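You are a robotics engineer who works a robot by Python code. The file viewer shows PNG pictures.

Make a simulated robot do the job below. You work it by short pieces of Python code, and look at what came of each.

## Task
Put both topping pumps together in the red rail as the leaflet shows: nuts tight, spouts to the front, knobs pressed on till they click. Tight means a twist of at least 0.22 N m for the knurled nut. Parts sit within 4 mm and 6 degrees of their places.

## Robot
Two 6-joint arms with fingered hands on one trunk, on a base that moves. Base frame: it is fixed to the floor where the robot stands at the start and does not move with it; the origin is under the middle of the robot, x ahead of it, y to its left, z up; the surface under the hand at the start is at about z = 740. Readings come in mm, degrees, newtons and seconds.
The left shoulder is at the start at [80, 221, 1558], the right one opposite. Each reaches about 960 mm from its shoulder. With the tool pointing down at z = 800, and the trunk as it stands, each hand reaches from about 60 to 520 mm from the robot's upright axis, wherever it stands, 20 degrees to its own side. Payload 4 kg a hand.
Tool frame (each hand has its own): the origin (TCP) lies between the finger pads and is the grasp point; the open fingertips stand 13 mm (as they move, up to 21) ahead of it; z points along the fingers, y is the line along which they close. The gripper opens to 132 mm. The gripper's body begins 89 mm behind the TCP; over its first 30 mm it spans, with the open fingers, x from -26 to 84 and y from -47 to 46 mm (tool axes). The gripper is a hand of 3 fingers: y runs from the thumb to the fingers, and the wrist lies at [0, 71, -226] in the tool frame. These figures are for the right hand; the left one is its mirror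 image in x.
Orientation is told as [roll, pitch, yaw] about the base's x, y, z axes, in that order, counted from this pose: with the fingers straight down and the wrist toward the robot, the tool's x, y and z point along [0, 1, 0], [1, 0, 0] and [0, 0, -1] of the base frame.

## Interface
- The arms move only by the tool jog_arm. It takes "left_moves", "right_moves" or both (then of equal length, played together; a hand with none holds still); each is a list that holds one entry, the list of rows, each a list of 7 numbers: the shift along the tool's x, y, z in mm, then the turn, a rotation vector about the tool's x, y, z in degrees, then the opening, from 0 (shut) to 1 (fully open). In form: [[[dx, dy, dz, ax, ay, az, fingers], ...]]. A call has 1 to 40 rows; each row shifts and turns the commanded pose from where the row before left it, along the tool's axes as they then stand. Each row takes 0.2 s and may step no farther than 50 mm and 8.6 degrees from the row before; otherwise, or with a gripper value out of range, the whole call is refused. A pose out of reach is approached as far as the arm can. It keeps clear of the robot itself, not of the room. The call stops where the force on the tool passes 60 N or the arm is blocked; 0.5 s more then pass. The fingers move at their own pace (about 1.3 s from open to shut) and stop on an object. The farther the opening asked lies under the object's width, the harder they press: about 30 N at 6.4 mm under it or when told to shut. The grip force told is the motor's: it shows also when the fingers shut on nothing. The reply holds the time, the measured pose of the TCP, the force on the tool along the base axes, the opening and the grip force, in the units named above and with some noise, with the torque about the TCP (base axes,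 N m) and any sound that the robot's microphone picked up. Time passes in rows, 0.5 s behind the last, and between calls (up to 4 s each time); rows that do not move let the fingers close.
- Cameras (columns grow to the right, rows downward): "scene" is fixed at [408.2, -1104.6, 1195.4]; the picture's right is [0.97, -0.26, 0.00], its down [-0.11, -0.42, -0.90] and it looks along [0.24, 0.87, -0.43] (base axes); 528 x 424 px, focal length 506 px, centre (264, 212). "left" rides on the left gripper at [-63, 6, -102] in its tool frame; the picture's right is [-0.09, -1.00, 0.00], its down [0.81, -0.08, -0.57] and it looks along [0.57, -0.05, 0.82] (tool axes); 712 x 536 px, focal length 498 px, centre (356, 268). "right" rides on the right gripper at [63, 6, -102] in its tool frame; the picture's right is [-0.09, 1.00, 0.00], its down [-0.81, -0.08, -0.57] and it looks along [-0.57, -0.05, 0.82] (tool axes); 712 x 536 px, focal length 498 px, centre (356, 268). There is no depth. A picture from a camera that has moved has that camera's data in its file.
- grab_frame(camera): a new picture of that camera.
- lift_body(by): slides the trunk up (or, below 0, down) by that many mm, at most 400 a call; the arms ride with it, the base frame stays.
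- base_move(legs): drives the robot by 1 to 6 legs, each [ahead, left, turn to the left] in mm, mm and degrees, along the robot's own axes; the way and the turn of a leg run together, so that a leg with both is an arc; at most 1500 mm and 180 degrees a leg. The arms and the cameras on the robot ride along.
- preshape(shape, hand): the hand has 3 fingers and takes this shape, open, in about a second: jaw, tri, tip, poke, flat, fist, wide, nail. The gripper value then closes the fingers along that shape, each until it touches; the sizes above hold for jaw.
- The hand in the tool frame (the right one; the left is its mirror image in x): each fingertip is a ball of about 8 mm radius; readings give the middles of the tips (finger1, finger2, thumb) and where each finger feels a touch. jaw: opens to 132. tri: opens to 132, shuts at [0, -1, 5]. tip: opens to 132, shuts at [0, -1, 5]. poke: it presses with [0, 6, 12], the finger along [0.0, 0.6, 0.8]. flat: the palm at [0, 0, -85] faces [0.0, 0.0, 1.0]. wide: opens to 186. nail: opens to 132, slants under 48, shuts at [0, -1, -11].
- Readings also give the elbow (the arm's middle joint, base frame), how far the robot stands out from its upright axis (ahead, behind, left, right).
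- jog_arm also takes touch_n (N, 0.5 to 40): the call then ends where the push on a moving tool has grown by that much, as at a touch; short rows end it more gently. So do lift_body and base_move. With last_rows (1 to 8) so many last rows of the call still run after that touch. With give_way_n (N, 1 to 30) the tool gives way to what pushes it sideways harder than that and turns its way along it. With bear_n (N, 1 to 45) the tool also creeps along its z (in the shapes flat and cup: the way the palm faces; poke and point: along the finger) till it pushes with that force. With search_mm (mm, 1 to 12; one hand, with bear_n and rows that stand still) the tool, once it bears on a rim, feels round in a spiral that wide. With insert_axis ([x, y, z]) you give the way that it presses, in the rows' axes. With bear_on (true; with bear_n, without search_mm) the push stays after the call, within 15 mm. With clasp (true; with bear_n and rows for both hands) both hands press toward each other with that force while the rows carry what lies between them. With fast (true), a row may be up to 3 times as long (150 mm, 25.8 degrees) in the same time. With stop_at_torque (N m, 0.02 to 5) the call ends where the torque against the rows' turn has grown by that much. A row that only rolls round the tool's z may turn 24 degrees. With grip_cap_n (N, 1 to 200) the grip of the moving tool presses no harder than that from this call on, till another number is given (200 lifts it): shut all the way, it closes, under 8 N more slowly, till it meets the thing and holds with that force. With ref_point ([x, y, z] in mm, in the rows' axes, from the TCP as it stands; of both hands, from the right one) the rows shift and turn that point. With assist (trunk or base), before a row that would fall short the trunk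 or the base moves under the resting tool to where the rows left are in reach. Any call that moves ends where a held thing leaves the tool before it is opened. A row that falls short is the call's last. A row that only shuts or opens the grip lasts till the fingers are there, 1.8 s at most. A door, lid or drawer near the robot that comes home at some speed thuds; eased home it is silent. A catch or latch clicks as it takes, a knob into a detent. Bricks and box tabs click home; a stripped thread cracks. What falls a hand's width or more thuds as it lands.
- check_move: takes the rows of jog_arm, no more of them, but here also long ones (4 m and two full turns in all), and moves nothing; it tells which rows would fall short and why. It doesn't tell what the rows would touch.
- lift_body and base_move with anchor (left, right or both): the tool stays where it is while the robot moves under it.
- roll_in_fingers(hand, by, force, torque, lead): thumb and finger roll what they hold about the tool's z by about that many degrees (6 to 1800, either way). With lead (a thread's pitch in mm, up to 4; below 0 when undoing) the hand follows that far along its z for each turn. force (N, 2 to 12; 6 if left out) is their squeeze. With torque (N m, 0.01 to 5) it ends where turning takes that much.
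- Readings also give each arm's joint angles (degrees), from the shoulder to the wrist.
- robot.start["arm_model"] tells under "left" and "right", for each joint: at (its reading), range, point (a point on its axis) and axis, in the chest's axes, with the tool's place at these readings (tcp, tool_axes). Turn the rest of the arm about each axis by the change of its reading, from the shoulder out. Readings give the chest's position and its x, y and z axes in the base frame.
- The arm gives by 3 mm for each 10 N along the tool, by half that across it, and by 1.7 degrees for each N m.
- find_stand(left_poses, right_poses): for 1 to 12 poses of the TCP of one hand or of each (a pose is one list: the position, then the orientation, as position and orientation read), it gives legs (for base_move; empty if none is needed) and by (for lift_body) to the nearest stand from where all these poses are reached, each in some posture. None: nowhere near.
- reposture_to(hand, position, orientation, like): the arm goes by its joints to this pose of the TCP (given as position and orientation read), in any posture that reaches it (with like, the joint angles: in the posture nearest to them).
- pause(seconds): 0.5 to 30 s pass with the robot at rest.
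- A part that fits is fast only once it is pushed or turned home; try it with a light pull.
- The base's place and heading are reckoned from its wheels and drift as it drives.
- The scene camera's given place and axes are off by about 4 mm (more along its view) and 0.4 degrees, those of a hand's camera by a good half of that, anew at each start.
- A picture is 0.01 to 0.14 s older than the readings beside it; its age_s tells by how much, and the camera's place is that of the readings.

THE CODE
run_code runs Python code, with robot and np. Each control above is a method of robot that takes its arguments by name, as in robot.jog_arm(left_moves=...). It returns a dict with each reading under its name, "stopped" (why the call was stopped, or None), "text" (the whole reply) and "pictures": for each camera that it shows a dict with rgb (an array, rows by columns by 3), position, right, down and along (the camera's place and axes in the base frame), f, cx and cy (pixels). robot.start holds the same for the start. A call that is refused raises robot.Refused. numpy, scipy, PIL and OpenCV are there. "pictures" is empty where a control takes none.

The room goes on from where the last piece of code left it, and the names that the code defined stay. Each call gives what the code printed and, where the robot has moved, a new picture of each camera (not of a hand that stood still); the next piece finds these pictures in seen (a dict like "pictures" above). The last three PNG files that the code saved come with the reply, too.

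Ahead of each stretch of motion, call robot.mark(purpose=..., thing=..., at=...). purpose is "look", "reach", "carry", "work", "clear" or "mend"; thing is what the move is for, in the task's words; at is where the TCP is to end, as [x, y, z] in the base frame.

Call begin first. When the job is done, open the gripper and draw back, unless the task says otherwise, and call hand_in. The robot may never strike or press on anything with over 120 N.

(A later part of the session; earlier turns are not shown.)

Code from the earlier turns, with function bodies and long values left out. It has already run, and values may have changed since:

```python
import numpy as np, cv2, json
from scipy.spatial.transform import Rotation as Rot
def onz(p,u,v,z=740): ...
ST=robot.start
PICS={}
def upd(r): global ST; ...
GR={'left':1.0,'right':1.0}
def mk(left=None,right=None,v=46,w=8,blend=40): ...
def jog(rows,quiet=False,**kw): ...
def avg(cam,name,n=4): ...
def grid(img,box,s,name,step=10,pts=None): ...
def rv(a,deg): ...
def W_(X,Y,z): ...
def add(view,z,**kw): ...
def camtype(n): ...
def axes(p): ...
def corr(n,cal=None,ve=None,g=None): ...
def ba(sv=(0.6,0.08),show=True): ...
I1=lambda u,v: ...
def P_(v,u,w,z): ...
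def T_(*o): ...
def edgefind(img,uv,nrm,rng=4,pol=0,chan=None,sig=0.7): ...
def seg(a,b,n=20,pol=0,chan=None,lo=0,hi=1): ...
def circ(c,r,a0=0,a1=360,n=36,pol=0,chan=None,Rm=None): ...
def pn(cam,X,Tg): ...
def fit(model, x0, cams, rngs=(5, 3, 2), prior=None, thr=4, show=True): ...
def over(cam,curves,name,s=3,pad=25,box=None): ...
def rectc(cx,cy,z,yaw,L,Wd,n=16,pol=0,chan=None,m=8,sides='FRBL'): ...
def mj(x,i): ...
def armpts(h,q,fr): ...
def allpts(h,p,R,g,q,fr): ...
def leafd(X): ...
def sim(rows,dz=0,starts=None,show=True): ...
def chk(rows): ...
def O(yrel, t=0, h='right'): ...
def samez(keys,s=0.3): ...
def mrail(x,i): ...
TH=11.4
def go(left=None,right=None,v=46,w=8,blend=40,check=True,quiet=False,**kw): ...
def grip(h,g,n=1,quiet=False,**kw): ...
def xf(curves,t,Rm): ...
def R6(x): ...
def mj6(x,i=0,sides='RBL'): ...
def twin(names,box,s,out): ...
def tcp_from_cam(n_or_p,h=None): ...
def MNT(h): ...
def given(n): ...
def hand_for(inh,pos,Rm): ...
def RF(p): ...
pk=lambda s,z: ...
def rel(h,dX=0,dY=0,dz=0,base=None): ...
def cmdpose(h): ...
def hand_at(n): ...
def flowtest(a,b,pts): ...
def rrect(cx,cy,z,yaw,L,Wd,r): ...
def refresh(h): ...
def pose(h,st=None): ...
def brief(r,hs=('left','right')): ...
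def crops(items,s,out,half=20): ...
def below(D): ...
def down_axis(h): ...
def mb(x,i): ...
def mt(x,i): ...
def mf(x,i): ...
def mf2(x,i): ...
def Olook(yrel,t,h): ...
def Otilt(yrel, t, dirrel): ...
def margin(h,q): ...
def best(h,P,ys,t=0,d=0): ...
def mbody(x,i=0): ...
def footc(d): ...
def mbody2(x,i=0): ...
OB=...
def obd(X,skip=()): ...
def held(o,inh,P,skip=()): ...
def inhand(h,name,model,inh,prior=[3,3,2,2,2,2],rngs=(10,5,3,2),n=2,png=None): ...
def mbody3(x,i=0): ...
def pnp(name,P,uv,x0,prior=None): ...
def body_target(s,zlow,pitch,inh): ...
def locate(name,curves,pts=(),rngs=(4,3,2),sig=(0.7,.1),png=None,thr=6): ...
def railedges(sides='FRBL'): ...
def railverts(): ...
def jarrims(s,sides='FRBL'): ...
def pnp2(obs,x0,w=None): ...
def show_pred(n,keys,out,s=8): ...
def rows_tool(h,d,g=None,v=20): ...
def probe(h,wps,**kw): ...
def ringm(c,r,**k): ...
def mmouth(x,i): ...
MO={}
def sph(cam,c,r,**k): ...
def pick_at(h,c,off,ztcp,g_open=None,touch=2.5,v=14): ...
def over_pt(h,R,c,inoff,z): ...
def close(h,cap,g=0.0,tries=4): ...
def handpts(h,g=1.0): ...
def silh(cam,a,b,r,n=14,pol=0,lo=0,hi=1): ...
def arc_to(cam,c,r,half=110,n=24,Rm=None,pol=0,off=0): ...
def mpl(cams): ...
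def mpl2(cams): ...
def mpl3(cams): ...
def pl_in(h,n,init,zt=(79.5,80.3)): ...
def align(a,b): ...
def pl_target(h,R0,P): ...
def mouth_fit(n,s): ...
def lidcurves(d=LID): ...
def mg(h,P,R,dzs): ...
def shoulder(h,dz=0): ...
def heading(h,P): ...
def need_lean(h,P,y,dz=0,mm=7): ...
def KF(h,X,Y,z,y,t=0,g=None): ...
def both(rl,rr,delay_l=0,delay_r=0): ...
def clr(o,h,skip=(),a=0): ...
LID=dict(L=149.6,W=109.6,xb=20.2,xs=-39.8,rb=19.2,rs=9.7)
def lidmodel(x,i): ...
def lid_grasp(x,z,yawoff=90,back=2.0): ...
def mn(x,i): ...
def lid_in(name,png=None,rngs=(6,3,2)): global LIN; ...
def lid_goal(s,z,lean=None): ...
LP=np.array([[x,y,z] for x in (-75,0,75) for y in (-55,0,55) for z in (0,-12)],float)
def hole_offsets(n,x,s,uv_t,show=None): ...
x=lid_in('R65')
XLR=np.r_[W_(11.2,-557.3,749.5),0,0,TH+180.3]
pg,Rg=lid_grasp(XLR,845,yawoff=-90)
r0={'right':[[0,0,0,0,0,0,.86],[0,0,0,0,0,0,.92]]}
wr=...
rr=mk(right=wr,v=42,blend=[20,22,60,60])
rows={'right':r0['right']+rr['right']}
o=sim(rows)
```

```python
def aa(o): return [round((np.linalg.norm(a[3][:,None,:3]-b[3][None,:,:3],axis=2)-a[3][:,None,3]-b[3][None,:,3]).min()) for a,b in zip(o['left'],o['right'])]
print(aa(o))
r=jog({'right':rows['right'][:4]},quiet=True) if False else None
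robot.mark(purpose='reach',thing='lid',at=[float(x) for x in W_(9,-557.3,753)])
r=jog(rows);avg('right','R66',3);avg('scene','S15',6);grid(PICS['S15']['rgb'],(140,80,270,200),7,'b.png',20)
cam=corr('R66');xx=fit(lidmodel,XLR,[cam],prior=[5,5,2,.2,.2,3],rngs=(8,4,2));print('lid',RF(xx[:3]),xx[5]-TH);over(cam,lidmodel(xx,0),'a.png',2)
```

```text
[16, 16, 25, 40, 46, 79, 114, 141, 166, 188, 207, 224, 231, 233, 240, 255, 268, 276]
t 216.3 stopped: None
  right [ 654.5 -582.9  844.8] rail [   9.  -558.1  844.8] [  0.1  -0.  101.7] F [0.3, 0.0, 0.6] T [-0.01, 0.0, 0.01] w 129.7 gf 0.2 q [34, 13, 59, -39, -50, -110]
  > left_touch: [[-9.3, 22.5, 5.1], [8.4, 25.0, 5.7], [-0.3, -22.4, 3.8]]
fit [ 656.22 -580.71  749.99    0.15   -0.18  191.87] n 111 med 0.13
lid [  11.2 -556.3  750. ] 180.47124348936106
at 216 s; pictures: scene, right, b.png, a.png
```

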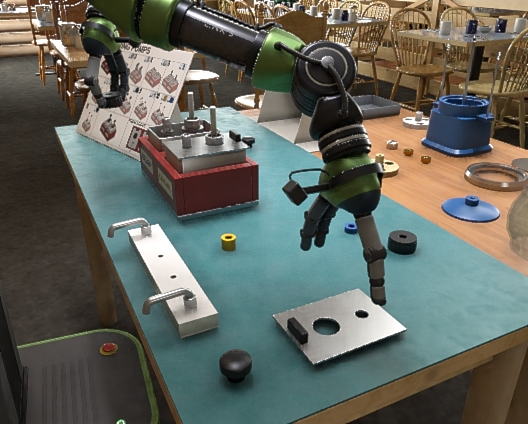

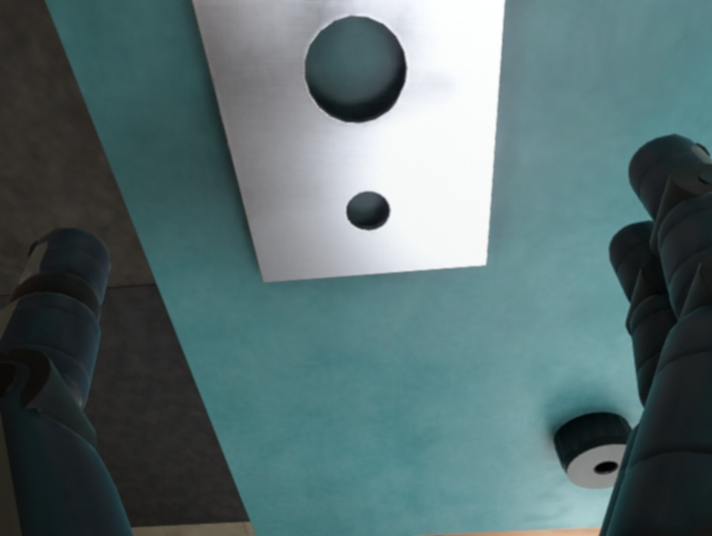

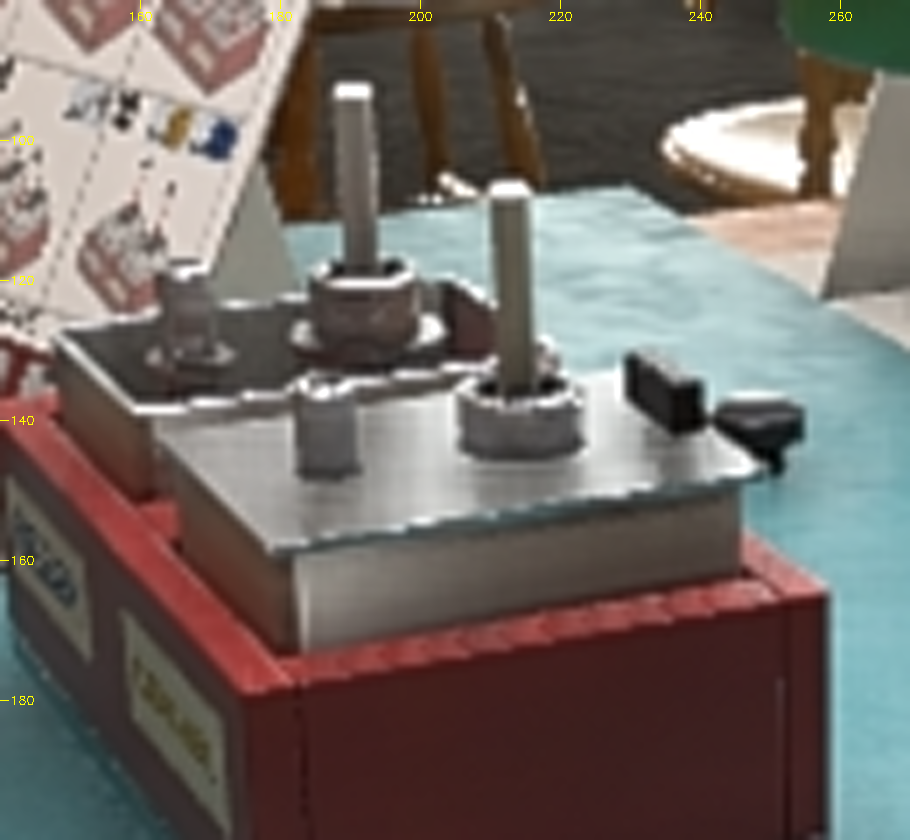

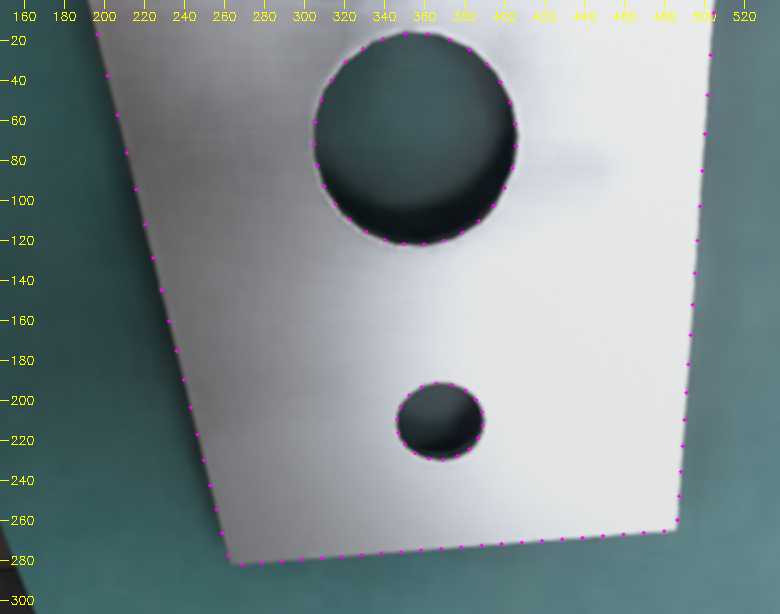

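```python
XLR=xx;pg,Rg=lid_grasp(XLR,753,yawoff=-90)
dzs=list(range(-30,-91,-10));print(dzs,mg('right',pg,Rg,dzs))
for dz in (-50,0):
  for X,Y,z in [(40,-550,790),(70,-520,800),(100,-480,800),(110,-450,820),(140,-400,830),(150,-350,850),(130,-250,900)]:
    print(dz,(X,Y,z),round(heading('right',W_(X,Y,z))),[int(need_lean('right',W_(X,Y,z),y,dz=dz,mm=5)) for y in range(90,-121,-15)])
print(best('right',W_(241,-418.5,757),[-130,-150,-170,-185]))
```

```text
[-30, -40, -50, -60, -70, -80, -90] [-3, 2, 7, 12, 15, 19, 22]
-50 (40, -550, 790) -43 [0, 0, 2, 7, 11, 14, 16, 18, 19, 19, 19, 18, 16, 14, 10]
-50 (70, -520, 800) -39 [0, 0, 1, 6, 10, 13, 15, 17, 17, 17, 17, 15, 13, 11, 7]
-50 (100, -480, 800) -33 [0, 0, 4, 8, 12, 14, 16, 17, 18, 17, 17, 15, 13, 9, 5]
-50 (110, -450, 820) -29 [0, 0, 0, 2, 6, 8, 10, 11, 12, 11, 10, 8, 5, 2, 0]
-50 (140, -400, 830) -22 [0, 0, 0, 3, 6, 8, 10, 11, 11, 10, 8, 6, 3, 0, 0]
-50 (150, -350, 850) -17 [0, 0, 0, 0, 2, 4, 5, 6, 5, 4, 2, 0, 0, 0, 0]
-50 (130, -250, 900) -5 [0, 0, 0, 9, 17, 21, 23, 22, 20, 15, 6, 0, 0, 0, 0]
0 (40, -550, 790) -43 [99, 99, 99, 99, 99, 99, 44, 39, 38, 38, 38, 40, 99, 99, 99]
0 (70, -520, 800) -39 [12, 20, 99, 99, 34, 34, 34, 33, 33, 33, 33, 34, 34, 34, 99]
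0 (100, -480, 800) -33 [15, 26, 99, 99, 35, 34, 34, 34, 34, 34, 34, 34, 35, 37, 99]
0 (110, -450, 820) -29 [2, 8, 13, 17, 20, 22, 23, 24, 24, 24, 23, 22, 20, 17, 12]
0 (140, -400, 830) -22 [3, 8, 13, 16, 19, 21, 22, 22, 22, 22, 21, 19, 16, 13, 8]
0 (150, -350, 850) -17 [0, 2, 6, 10, 12, 14, 15, 15, 15, 14, 13, 10, 7, 2, 0]
0 (130, -250, 900) -5 [0, 0, 0, 0, 0, 8, 10, 10, 6, 0, 0, 0, 0, 0, 0]
-130:-200..-410  -150:-170..-410  -170:-150..-410  -185:-140..-410
at 216 s; pictures: none, as the robot has not moved
```

```python
r=upd(robot.lift_body(by=-52));brief(r,['right'])
avg('right','R67',3);xx=fit(lidmodel,XLR,[corr('R67')],prior=[5,5,2,.2,.2,3],rngs=(6,4,2));print('lid',RF(xx[:3]),xx[5]-TH);XLR=xx
pg,Rg=lid_grasp(XLR,XLR[2]+3.4,yawoff=-90);pg=pg-Rg[:,1]*0.8
rows=mk(right=[(pg+[0,0,14],Rg),(pg,Rg,.92)],v=9,blend=3)
n=len(rows['right'])
for i,x_ in enumerate(rows['right']): x_[6]=1.0 if i<n-3 else .96 if i<n-2 else .92
if chk(rows): r=jog(rows,touch_n=3)
avg('right','R68',3)
xx=fit(lidmodel,XLR,[corr('R68')],prior=[3,3,3,.2,.2,3],rngs=(6,3,2));t,R=hand_at('R68');print('lid in tool',R.T@(xx[:3]-t),RF(xx[:3]),ST['right_fingertips'])
```

```text
t 217.7 stopped: None
  right [ 655.  -582.1  793. ] rail [   9.7 -557.4  793. ] [ -0.   -0.  101.7] F [0.1, -0.6, -0.1] T [0.03, 0.01, 0.0] w 129.7 gf 0.0 q [34, 13, 58, -40, -50, -109]
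  > left_touch: [[-8.9, 23.3, 4.5], [8.9, 25.2, 4.9], [0.1, -22.7, 4.3]]
fit [ 657.2  -580.65  749.85    0.16   -0.09  191.82] n 113 med 0.16
lid [  12.2 -556.4  749.9] 180.4165479681198
7 rows: every row is in reach
right fingertips at the last pose, as now bent (base frame): [[629.0, -512.0, 748.0], [652.0, -507.0, 748.0], [671.0, -655.0, 749.0]]
t 220.7 stopped: stopped in row 7 (right hand): the force on the tool changed by as much as was asked; the commanded pose now lies on the row's line, as far along as the tool got
  right [ 655.8 -582.5  754.7] rail [  10.4 -558.   754.7] [ -0.1  -0.  101.7] F [-0.7, -0.2, -0.5] T [-0.02, 0.01, 0.01] w 121.8 gf 0.7 q [34, 18, 44, -46, -43, -100]
  > left_touch: [[-9.5, 23.1, 4.8], [9.4, 24.9, 4.4], [0.1, -24.0, 3.1]]
fit [ 657.01 -579.93  750.86    0.21   -0.02  191.93] n 114 med 0.24
lid in tool [-1.7  2.3  3.8] [  12.1 -555.7  750.9] [[11.5, 68.0, 6.4], [-12.2, 67.5, 6.4], [-0.3, -66.5, 5.5]]
at 221 s; pictures: scene, right, left
```

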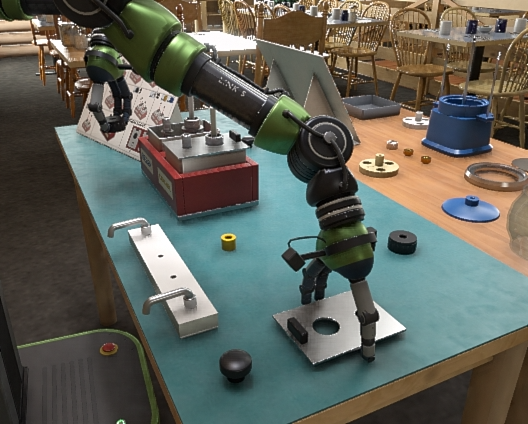

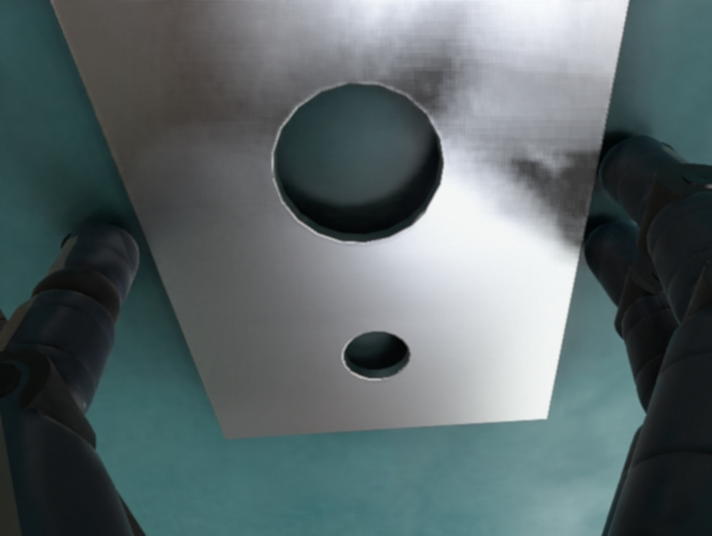

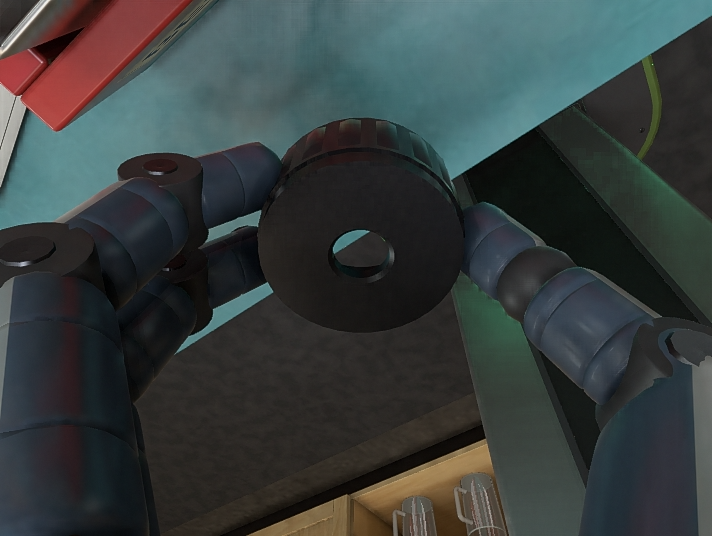

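```python
r=jog({'right':[[0,1.3,0,0,0,0,0.8],[0,0,0,0,0,0,0.7],[0,0,0,0,0,0,0.7]]},grip_cap_n=15);print(ST['right_fingertips'])
t,R=pose('right');LIN=(np.array([-1.7,1.0,3.7]),R.T@R6(xx))
if r['right_gripper_force']>10:
    robot.mark(purpose='carry',thing='lid',at=[float(x) for x in W_(3,71,870)])
    r=go(right=[(rel('right',dz=30),None)],v=14);x=lid_in('R69','a.png')
```

```text
t 222.1 stopped: None
  right [ 655.3 -581.3  754.5] rail [  10.1 -556.7  754.5] [  0.   -0.2 101.7] F [0.4, -0.2, -0.1] T [0.03, 0.01, 0.01] w 104.5 gf 15.0 q [34, 18, 44, -46, -43, -100]
  > left_touch: [[-8.4, 23.1, 5.5], [8.5, 26.4, 5.5], [-0.1, -23.6, 4.2]]
  > right_touch: [[12.0, 55.7, 4.8], [-11.9, 54.5, 4.8], [0.0, -54.7, 3.0]]
[[12.0, 60.6, 5.0], [-11.8, 60.8, 4.6], [0.6, -60.8, 3.9]]
t 223.3 stopped: None
  right [ 654.6 -579.8  784.1] rail [   9.8 -555.1  784.1] [ -0.   -0.1 101.6] F [0.3, 0.5, -1.9] T [-0.01, 0.01, 0.02] w 104.6 gf 15.2 q [34, 14, 56, -41, -49, -108]
  > left_touch: [[-9.0, 23.3, 4.9], [9.4, 25.0, 5.1], [0.4, -23.1, 3.9]]
  > right_touch: [[12.0, 54.7, 5.2], [-12.2, 54.6, 5.3], [0.5, -55.3, 3.3]]
fit [ 655.76 -579.3   780.56    0.34    1.2  -168.24] n 107 med 0.29
in hand [-1.3  0.3  3.5] turned by [ 0.  -1.2  0.1]
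lid [  11.  -554.8  780.6] [0.3 1.2] -179.64378781683894
at 223 s; pictures: scene, right, a.png
```

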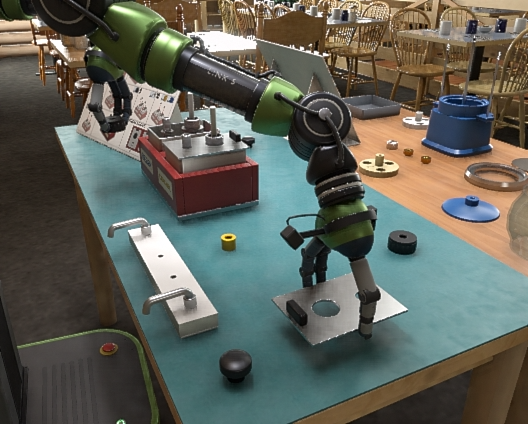

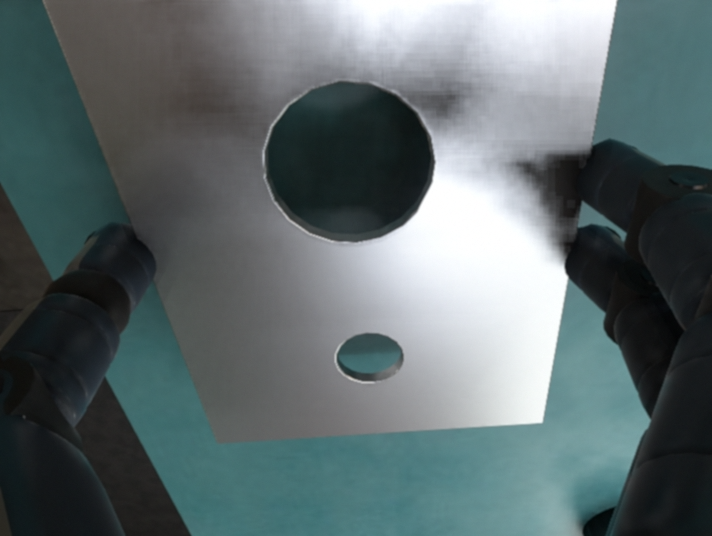

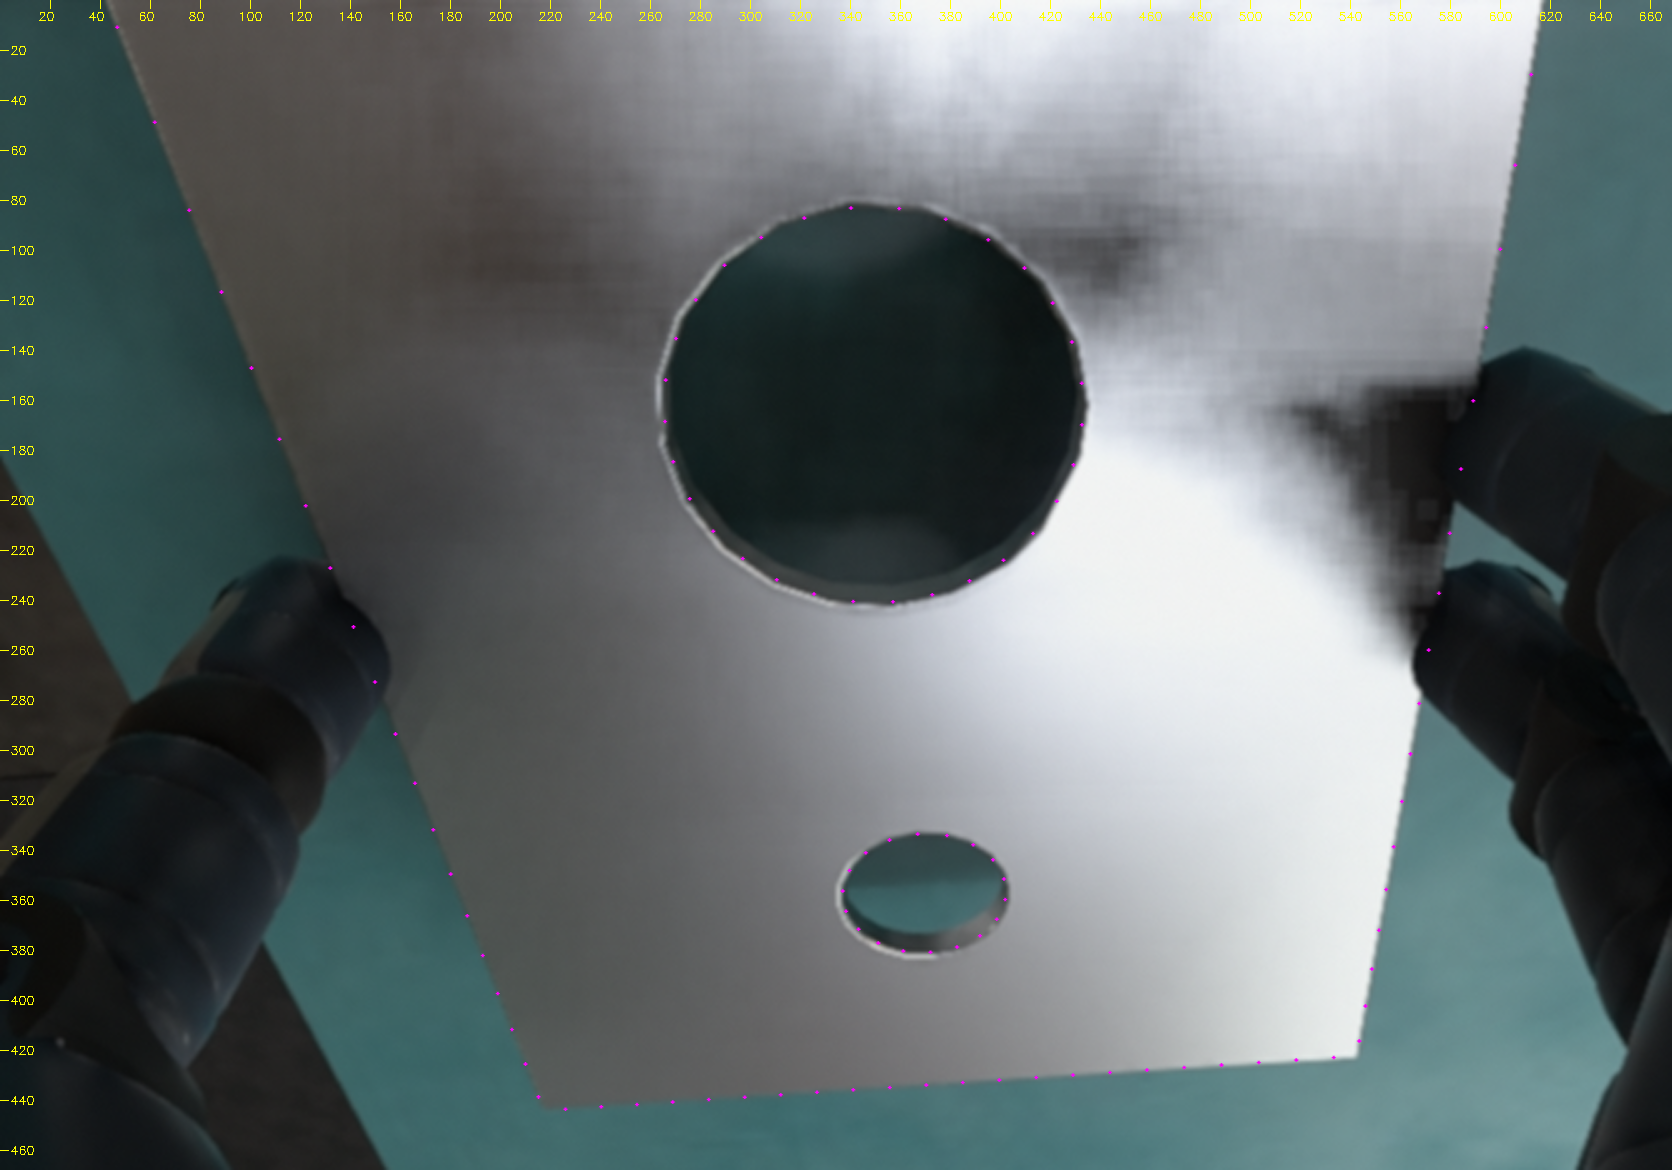

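```python
OB.pop('lidR');OB.pop('lidRh')
p,R=lid_goal(1,963)
wr=[KF('right',70,-500,812,68,0),KF('right',135,-410,832,30,5),KF('right',155,-355,850,-5,8),KF('right',162,-305,872,-38,7),KF('right',165,-210,925,-72,2),KF('right',125,-30,975,-88,0),(p,R)]
rows=mk(right=wr,v=38,w=7.2,blend=50);o=sim(rows);held(o['right'],LIN,LP);print(aa(o));ok=chk(rows)
for z in (963,903,867):
    p2,R2=lid_goal(1,z);oo=sim({'right':[[0,0,0,0,0,0,.85]]},starts={'right':(p2,R2)},show=False);print(z,aa(oo),obd(oo['right'][0][3]),round(leafd(oo['right'][0][3])),round(leafd(np.c_[p2+(LIN[0]+LP@LIN[1].T)@R2.T,np.zeros(len(LP))])))
```

```text
right margin [20, 19, 18, 16, 14, 13, 11, 9, 7, 6, 6, 6, 7, 9, 8, 6, 5, 5, 4, 4, 4, 5, 7, 10, 12, 14, 17, 20, 23, 25, 28, 31, 33, 34] jump 9 leaflet 96 end q [-38.   1. 103.  32. -80. 123.]
arm-arm 22
[('table', 31), ('table', 38), ('table', 46), ('table', 54), ('table', 57), ('nutR', 55), ('nutR', 54), ('nutR', 57), ('nutR', 61), ('nutR', 65), ('nutR', 68), ('nutR', 72), ('nutR', 77), ('nutR', 82), ('nutR', 86), ('nutR', 91), ('nutR', 97), ('rail', 102), ('rail', 102), ('rail', 106), ('rail', 97), ('rail', 89), ('jarR', 84), ('jarR', 61), ('bodyR', 49), ('rodR', 30), ('rodR', 24), ('rodR', 23), ('rodR', 16), ('rodR', 15), ('rodL', 27), ('rodL', 15), ('rodL', 9), ('rodL', 12)]
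[275, 273, 271, 270, 269, 268, 268, 268, 268, 268, 269, 268, 267, 264, 262, 261, 258, 254, 248, 242, 236, 229, 222, 214, 203, 193, 184, 167, 148, 125, 95, 57, 33, 22]
34 rows: every row is in reach
right fingertips at the last pose, as now bent (base frame): [[548.0, -26.0, 961.0], [524.0, -31.0, 960.0], [511.0, 90.0, 961.0]]
963 [22] ('rodL', 47) 87 93
903 [36] ('bodyL', 29) 67 82
867 [38] ('jarL', 1) 57 74
at 223 s; pictures: scene
```

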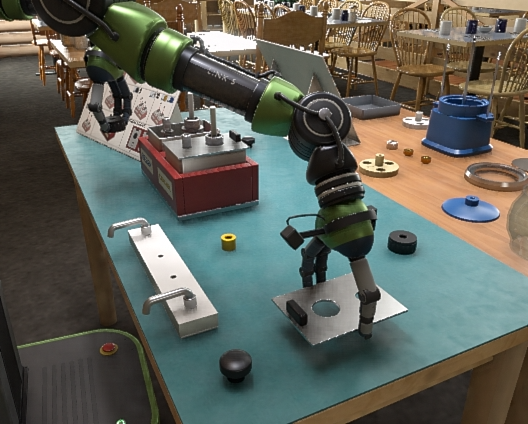

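```python
r=jog(rows);x=lid_in('R70');avg('scene','S16',6)
cam=corr('R70');m=MO[1][:3];tb=m+rv([0,0,1],MO[1][3])@[60.25,0,9]
cv=lidmodel(x,0)+[circ(m,17.6),circ(tb,8.5,n=16),circ(np.r_[m[:2],942],5.9,n=12)]
over(cam,cv,'a.png',2,box=(100,0,640,536));grid(PICS['S16']['rgb'],(110,50,240,180),7,'b.png',20)
```

```text
t 225.0 stopped: stopped in row 7 (right hand): the held thing left the tool; the commanded pose is now the measured one
  right [ 708. -498.  816.] rail [  78.3 -485.4  816. ] [-1.   0.  73.8] F [0.7, -0.2, -0.1] T [0.05, 0.02, -0.01] w 92.3 gf 0.0 q [20, 20, 52, -41, -76, -76]
  > left_touch: [[-8.6, 23.3, 4.3], [9.1, 25.3, 5.1], [0.5, -22.8, 2.9]]
fit [ 709.77 -496.43  815.74    3.86   11.34  168.53] n 13 med 0.44
in hand [-1.3  2.   0.3] turned by [ 2.9 -9.3 -4.2]
lid [  80.3 -484.2  815.7] [ 3.9 11.3] 157.13294317021428
at 225 s; pictures: scene, right, a.png, b.png
```

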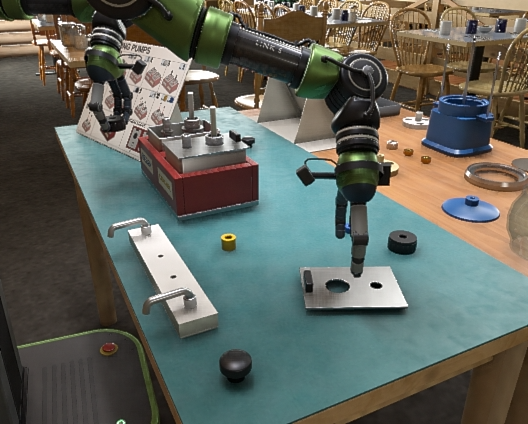

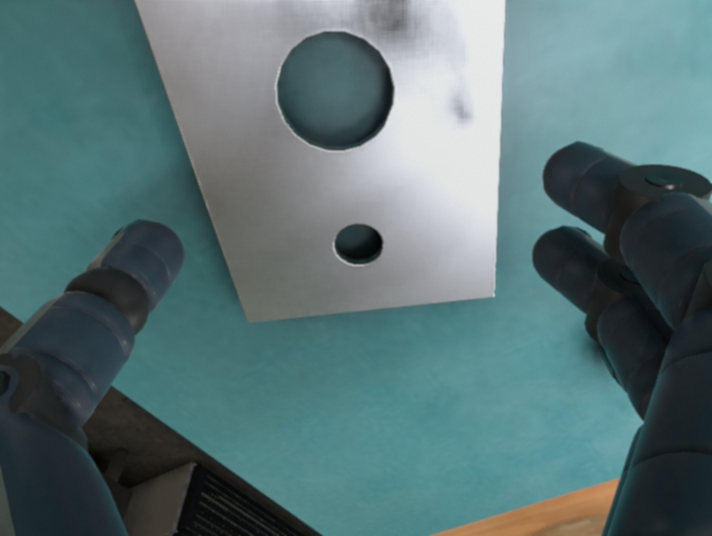

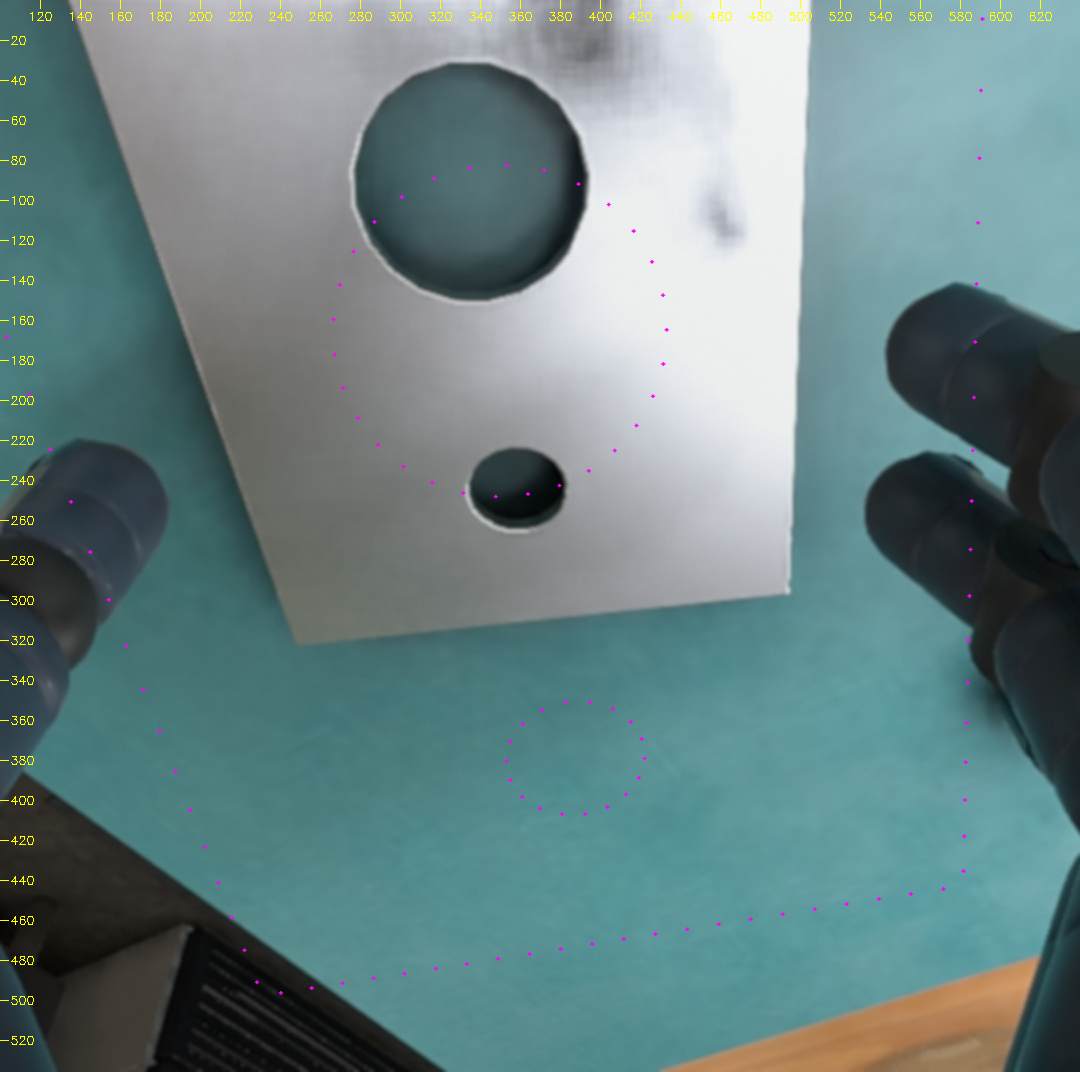

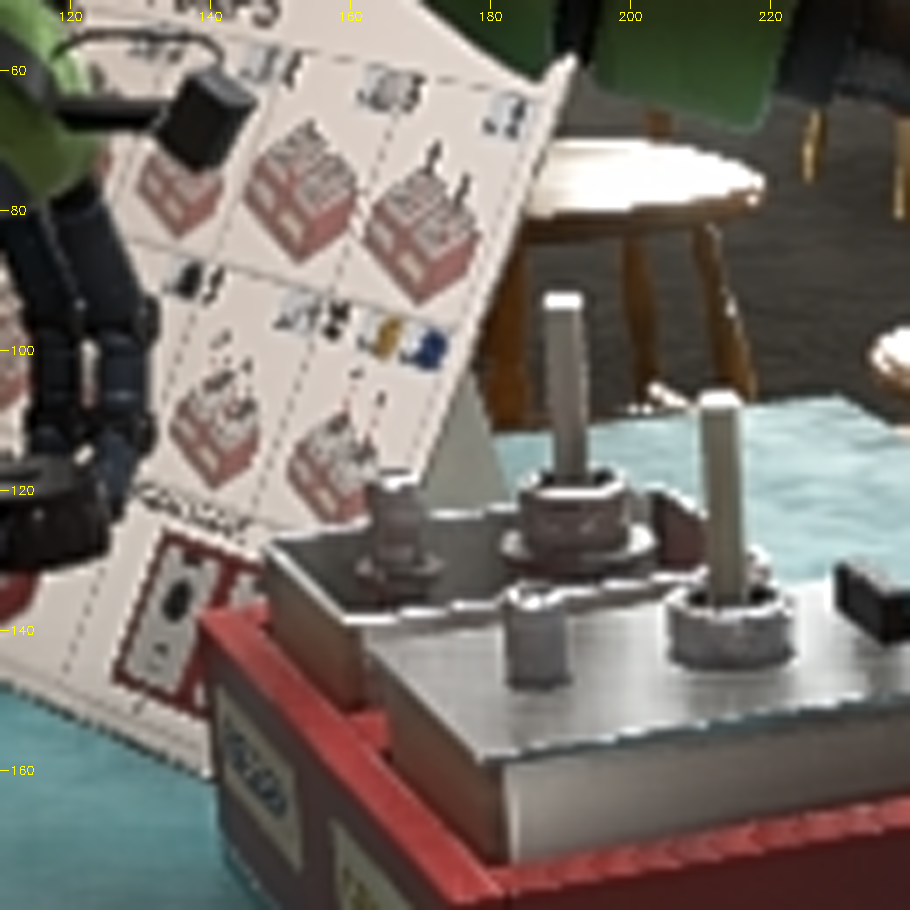

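```python
print(r['text'][-600:])
cam=corr('R70');b=P_('R70',335,90,749.7);s_=P_('R70',358.5,244.5,749.7);d=(b-s_)/np.linalg.norm(b-s_);print(np.linalg.norm(b-s_))
x0=np.r_[b-d*LID['xb'],0,0,np.degrees(np.arctan2(d[1],d[0]))]
xx=fit(lidmodel,x0,[cam],prior=[5,5,2,.5,.5,3],rngs=(8,4,2));print('lid',RF(xx[:3]),xx[3:5],xx[5]-TH);XLR=xx;over(cam,lidmodel(xx,0),'a.png',2)
pg,Rg=lid_grasp(XLR,753,yawoff=-90);dzs=list(range(0,-91,-10));print(dzs,mg('right',pg,Rg,dzs))
```

```text
t_fingertips: [[11.5, 54.1, 4.8], [-12.3, 54.1, 6.1], [-0.4, -54.9, 3.4]]
right_joint angles: [20.5, 20.4, 0.0, 51.9, -41.1, -76.3, -76.1]
right_elbow: [403.3, -351.2, 1188.8]
right joints allow a turn about the tool's z of: [30.0, -80.0]
trunk travel left (down, up): [-778.0, 62.0]
robot x, y, heading: [141.2, -98.7, 5.9]
stands out: [595.0, 289.0, 354.0, 532.0]
chest position: [163.2, -95.4, 1526.8]
chest axes: [[0.9943, 0.1054, -0.0148], [-0.1054, 0.9944, 0.0006], [0.0148, 0.001, 0.9999]]
stopped in row 7 (right hand): the held thing left the tool; the commanded pose is now the measured one
61.81038428700853
fit [ 709.23 -502.62  750.87    0.34   -0.04  166.21] n 112 med 0.23
lid [  78.6 -490.2  750.9] [ 0.3 -0. ] 154.80620052315524
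[0, -10, -20, -30, -40, -50, -60, -70, -80, -90] [None, -12, -3, 2, 7, 11, 14, 18, 21, 24]
at 225 s; pictures: a.png
```

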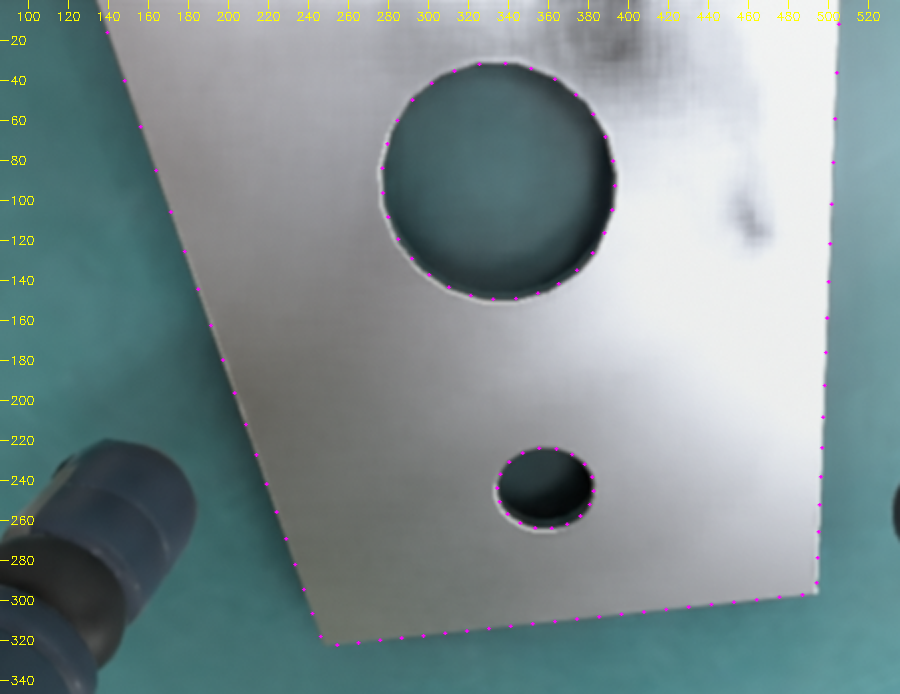

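```python
robot.mark(purpose='mend',thing='lid',at=[float(x) for x in pg])
r=upd(robot.lift_body(by=-40));brief(r,['right'])
avg('right','R71',3);xx=fit(lidmodel,XLR,[corr('R71')],prior=[5,5,2,.2,.2,3],rngs=(6,4,2));print('lid',RF(xx[:3]),xx[5]-TH);XLR=xx
pg,Rg=lid_grasp(XLR,XLR[2]+1.0,yawoff=-90,back=3);Rg=Rg@Rot.from_rotvec([np.radians(-0.9),0,0]).as_matrix()
p0=pose('right')[0]
r1=mk(right=[(np.r_[pg[:2],p0[2]-4],Rg,1.0),(pg,Rg)],v=7,blend=3)
n=len(r1['right']);print([np.round(x_,2).tolist() for x_ in r1['right']])
```

```text
t 226.2 stopped: None
  right [ 707.5 -499.7  775.8] rail [  77.5 -487.   775.8] [-1.   0.1 74.2] F [0.1, 0.1, 0.4] T [-0.02, -0.03, 0.01] w 92.7 gf 0.0 q [21, 21, 51, -41, -76, -76]
  > left_touch: [[-8.8, 22.8, 5.3], [8.9, 24.9, 4.7], [0.2, -22.9, 3.7]]
fit [ 708.96 -502.56  750.99    0.19   -0.    166.1 ] n 112 med 0.24
lid [  78.3 -490.1  751. ] 154.7005690421749
[[0.2, -0.53, 0.86, -0.21, 0.22, -0.42, 0.76], [0.35, -0.94, 1.54, -0.38, 0.39, -0.74, 0.88], [0.34, -0.91, 2.85, -0.39, 0.41, -0.78, 1.0], [0.04, -0.21, 6.28, 0.0, 0.0, 0.0, 1.0], [0.0, -0.1, 6.29, 0.0, 0.0, 0.0, 1.0], [0.0, -0.06, 4.09, 0.0, 0.0, 0.0, 1.0], [0.0, -0.03, 1.89, 0.0, 0.0, 0.0, 1.0]]
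at 226 s; pictures: scene, right, left
```

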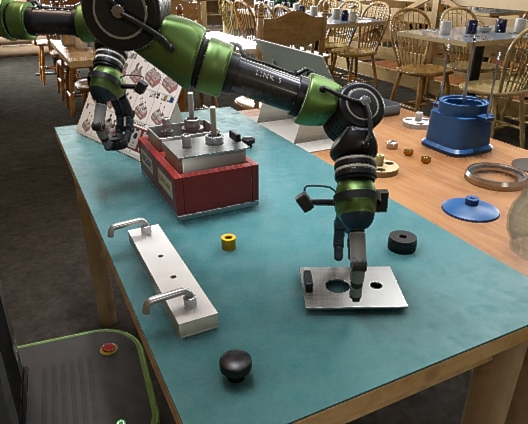

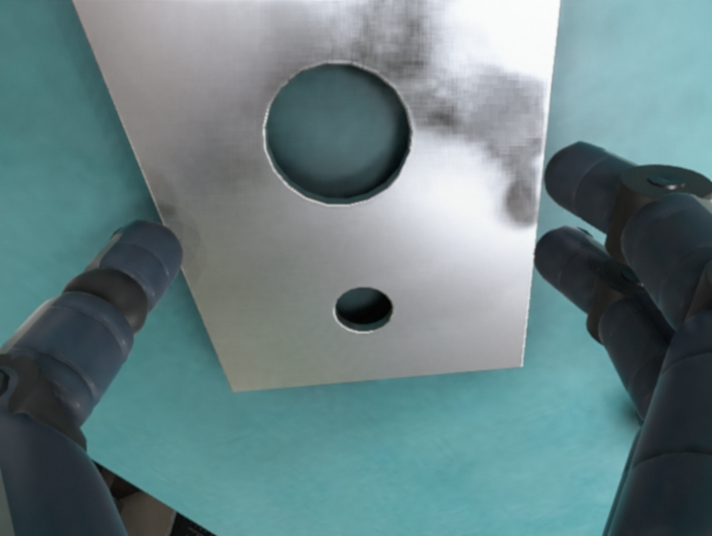

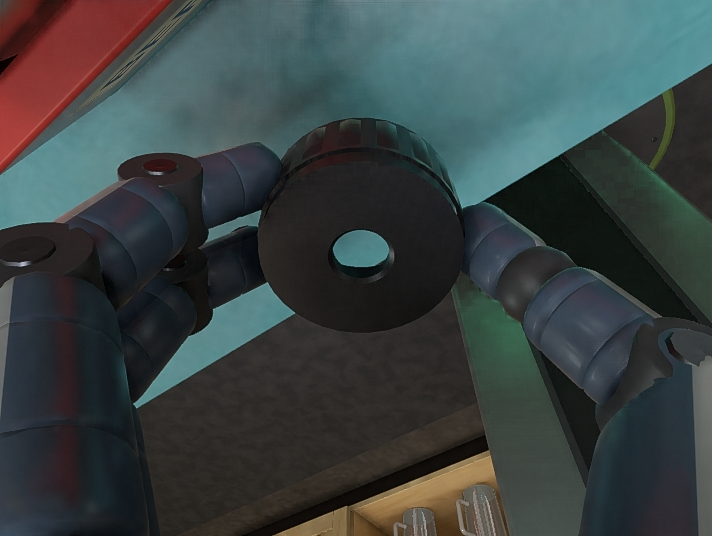

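```python
for x_ in r1['right']: x_[6]=min(x_[6],.94)
r=jog(r1,touch_n=2.5)
avg('right','R72',3)
xx=fit(lidmodel,XLR,[corr('R72')],prior=[3,3,3,.2,.2,3],rngs=(6,3,2));t,R=hand_at('R72');print('lid in tool',R.T@(xx[:3]-t),RF(xx[:3]),ST['right_fingertips'],(R.T@R6(xx)).round(3))
```

```text
t 228.6 stopped: stopped in row 7 (right hand): the force on the tool changed by as much as was asked; the commanded pose now lies on the row's line, as far along as the tool got
  right [ 706.7 -500.2  752.7] rail [  76.6 -487.3  752.7] [ 0.1 -0.6 76.2] F [-0.2, -0.4, 2.1] T [-0.07, 0.04, -0.02] w 124.8 gf 0.0 q [21, 24, 43, -42, -70, -75]
  > left_touch: [[-9.0, 22.8, 5.7], [9.3, 24.5, 4.9], [0.4, -22.9, 4.0]]
  > right_touch: [-, -, [0.1, -72.3, 11.8]]
fit [ 709.25 -500.93  750.27    0.09   -0.07  166.31] n 114 med 0.26
lid in tool [-2.7 -0.1  2.4] [  78.9 -488.6  750.3] [[12.1, 70.4, 6.4], [-12.4, 69.9, 6.4], [0.1, -72.7, 3.6]] [[ 1. -0.  0.]
 [-0. -1.  0.]
 [ 0. -0. -1.]]
at 229 s; pictures: scene, right
```

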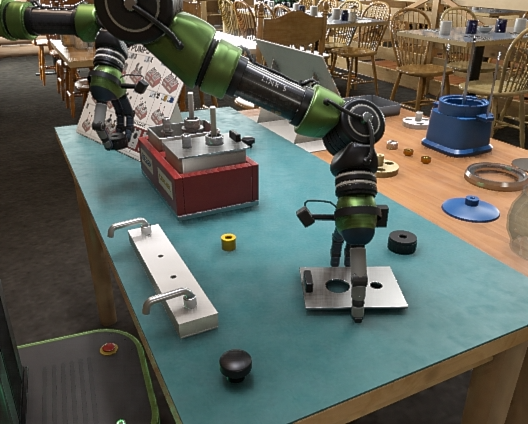

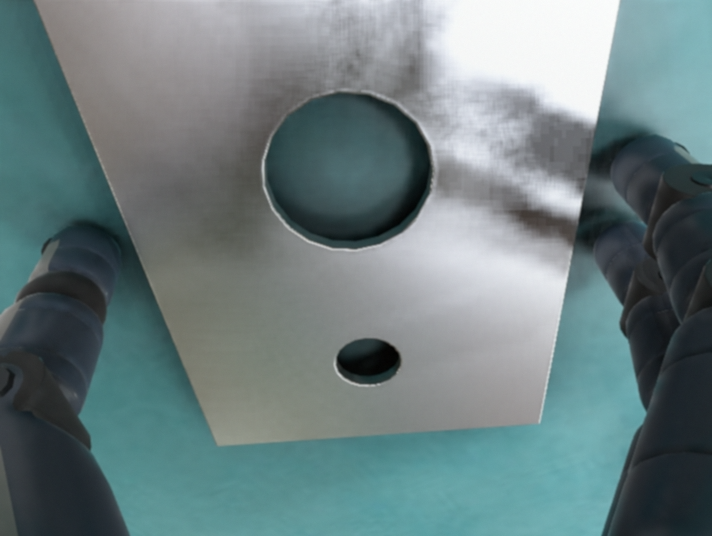

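```python
r=jog({'right':[[0,0,-0.3,0,0,0,0.8],[0,0,0,0,0,0,0.7],[0,0,0,0,0,0,0.7]]},grip_cap_n=18);print(ST['right_fingertips'])
t,R=pose('right');LIN=(np.array([-2.7,0.5,2.6]),R.T@R6(xx))
if r['right_gripper_force']>10:
    robot.mark(purpose='carry',thing='lid',at=[float(x) for x in W_(3,71,870)])
    r=go(right=[(rel('right',dz=25),None)],v=12);x=lid_in('R73')
for X,Y,z in [(110,-460,790),(140,-400,795),(160,-350,810),(175,-300,830),(185,-250,860)]:
    print((X,Y,z),round(heading('right',W_(X,Y,z))),[int(need_lean('right',W_(X,Y,z),y,mm=5)) for y in range(60,-106,-15)])
```

```text
t 229.8 stopped: None
  right [ 706.4 -500.6  753.2] rail [  76.2 -487.6  753.2] [ 0.1 -0.7 76.2] F [0.1, -0.9, 0.5] T [-0.05, -0.05, 0.0] w 105.7 gf 17.7 q [21, 24, 43, -42, -70, -75]
  > left_touch: [[-8.2, 22.6, 6.4], [8.7, 25.9, 5.5], [-0.2, -23.0, 3.5]]
  > right_touch: [[11.3, 55.0, 6.4], [-11.7, 54.6, 5.7], [0.5, -56.0, 4.4]]
[[12.5, 59.6, 6.6], [-11.9, 60.7, 6.1], [0.4, -60.7, 3.6]]
t 231.1 stopped: None
  right [ 705.9 -501.7  778.2] rail [  75.5 -488.6  778.2] [ 0.1 -0.8 76.2] F [0.4, -0.2, -2.1] T [-0.04, -0.03, 0.0] w 104.9 gf 18.0 q [21, 20, 53, -40, -75, -80]
  > left_touch: [[-9.4, 22.6, 5.5], [9.3, 25.1, 5.2], [-0.3, -23.3, 3.9]]
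  > right_touch: [[11.7, 54.9, 6.3], [-10.9, 55.2, 4.8], [0.0, -55.2, 2.6]]
fit [ 708.99 -501.89  775.38    0.13    0.68  166.12] n 111 med 0.26
in hand [-3.1  0.5  2.9] turned by [ 0.1 -0.7  0.1]
lid [  78.5 -489.4  775.4] [0.1 0.7] 154.7216873345822
(110, -460, 790) -30 [0, 1, 5, 7, 9, 10, 11, 10, 9, 7, 5, 1]
(140, -400, 795) -22 [0, 2, 5, 8, 9, 10, 10, 9, 8, 5, 2, 0]
(160, -350, 810) -16 [0, 1, 4, 6, 7, 8, 7, 6, 4, 1, 0, 0]
(175, -300, 830) -10 [0, 0, 2, 4, 5, 5, 4, 3, 0, 0, 0, 0]
(185, -250, 860) -4 [0, 0, 10, 16, 18, 18, 14, 6, 0, 0, 0, 0]
at 231 s; pictures: scene, right
```

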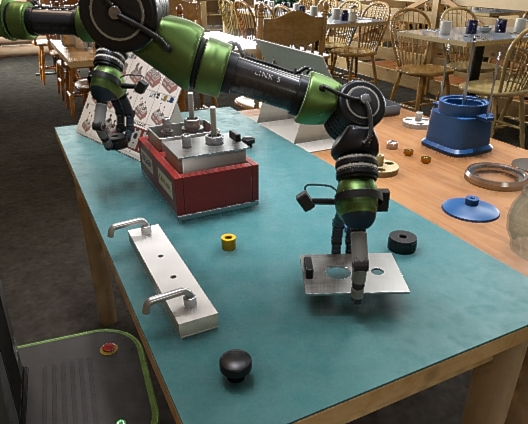

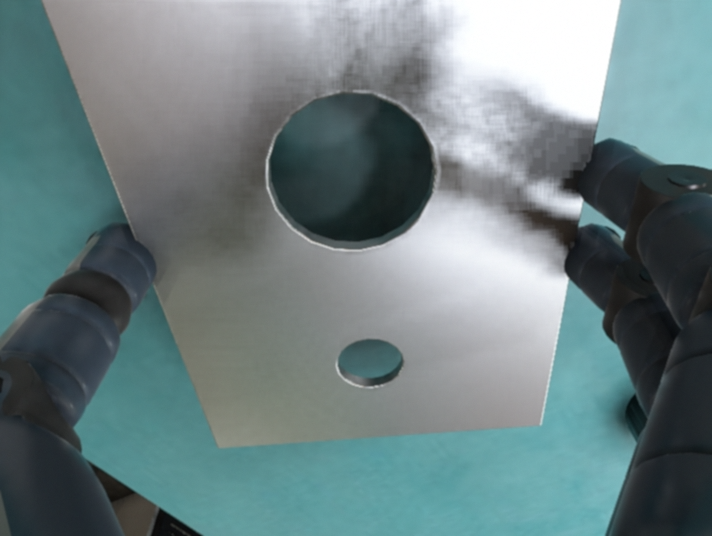

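```python
p,R=lid_goal(1,963)
wr=[KF('right',115,-440,800,48,1),KF('right',150,-365,815,15,6),KF('right',168,-315,828,-15,7),KF('right',172,-280,850,-45,5),KF('right',172,-200,910,-72,1),KF('right',130,-30,975,-88,0),(p,R)]
rows=mk(right=wr,v=34,w=5.6,blend=50);o=sim(rows);held(o['right'],LIN,LP);print(aa(o));ok=chk(rows)
```

```text
right margin [16, 15, 14, 12, 12, 11, 11, 11, 11, 10, 9, 7, 6, 6, 5, 4, 4, 4, 3, 3, 3, 3, 3, 4, 6, 7, 8, 10, 12, 15, 17, 19, 21, 24, 26, 28, 28] jump 8 leaflet 94 end q [-39.   3. 108.  31. -86. 127.]
arm-arm 29
[('table', 25), ('table', 31), ('nutR', 25), ('nutR', 23), ('nutR', 27), ('nutR', 31), ('nutR', 35), ('nutR', 39), ('nutR', 42), ('nutR', 46), ('nutR', 48), ('nutR', 50), ('nutR', 52), ('nutR', 54), ('nutR', 57), ('nutR', 61), ('nutR', 66), ('nutR', 72), ('nutR', 79), ('blue', 87), ('blue', 93), ('rail', 89), ('rail', 80), ('rail', 77), ('jarR', 65), ('jarR', 45), ('jarR', 42), ('bodyR', 33), ('rodR', 28), ('rodR', 28), ('rodR', 24), ('rodR', 15), ('rodL', 17), ('rodL', 23), ('rodL', 13), ('rodL', 9), ('rodL', 12)]
[270, 268, 267, 266, 265, 265, 263, 262, 261, 259, 260, 259, 259, 258, 257, 256, 255, 254, 252, 249, 245, 239, 234, 227, 221, 214, 204, 195, 187, 177, 161, 144, 121, 89, 58, 38, 29]
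37 rows: every row is in reach
right fingertips at the last pose, as now bent (base frame): [[551.0, -26.0, 962.0], [528.0, -30.0, 961.0], [514.0, 91.0, 962.0]]
at 231 s; pictures: scene
```

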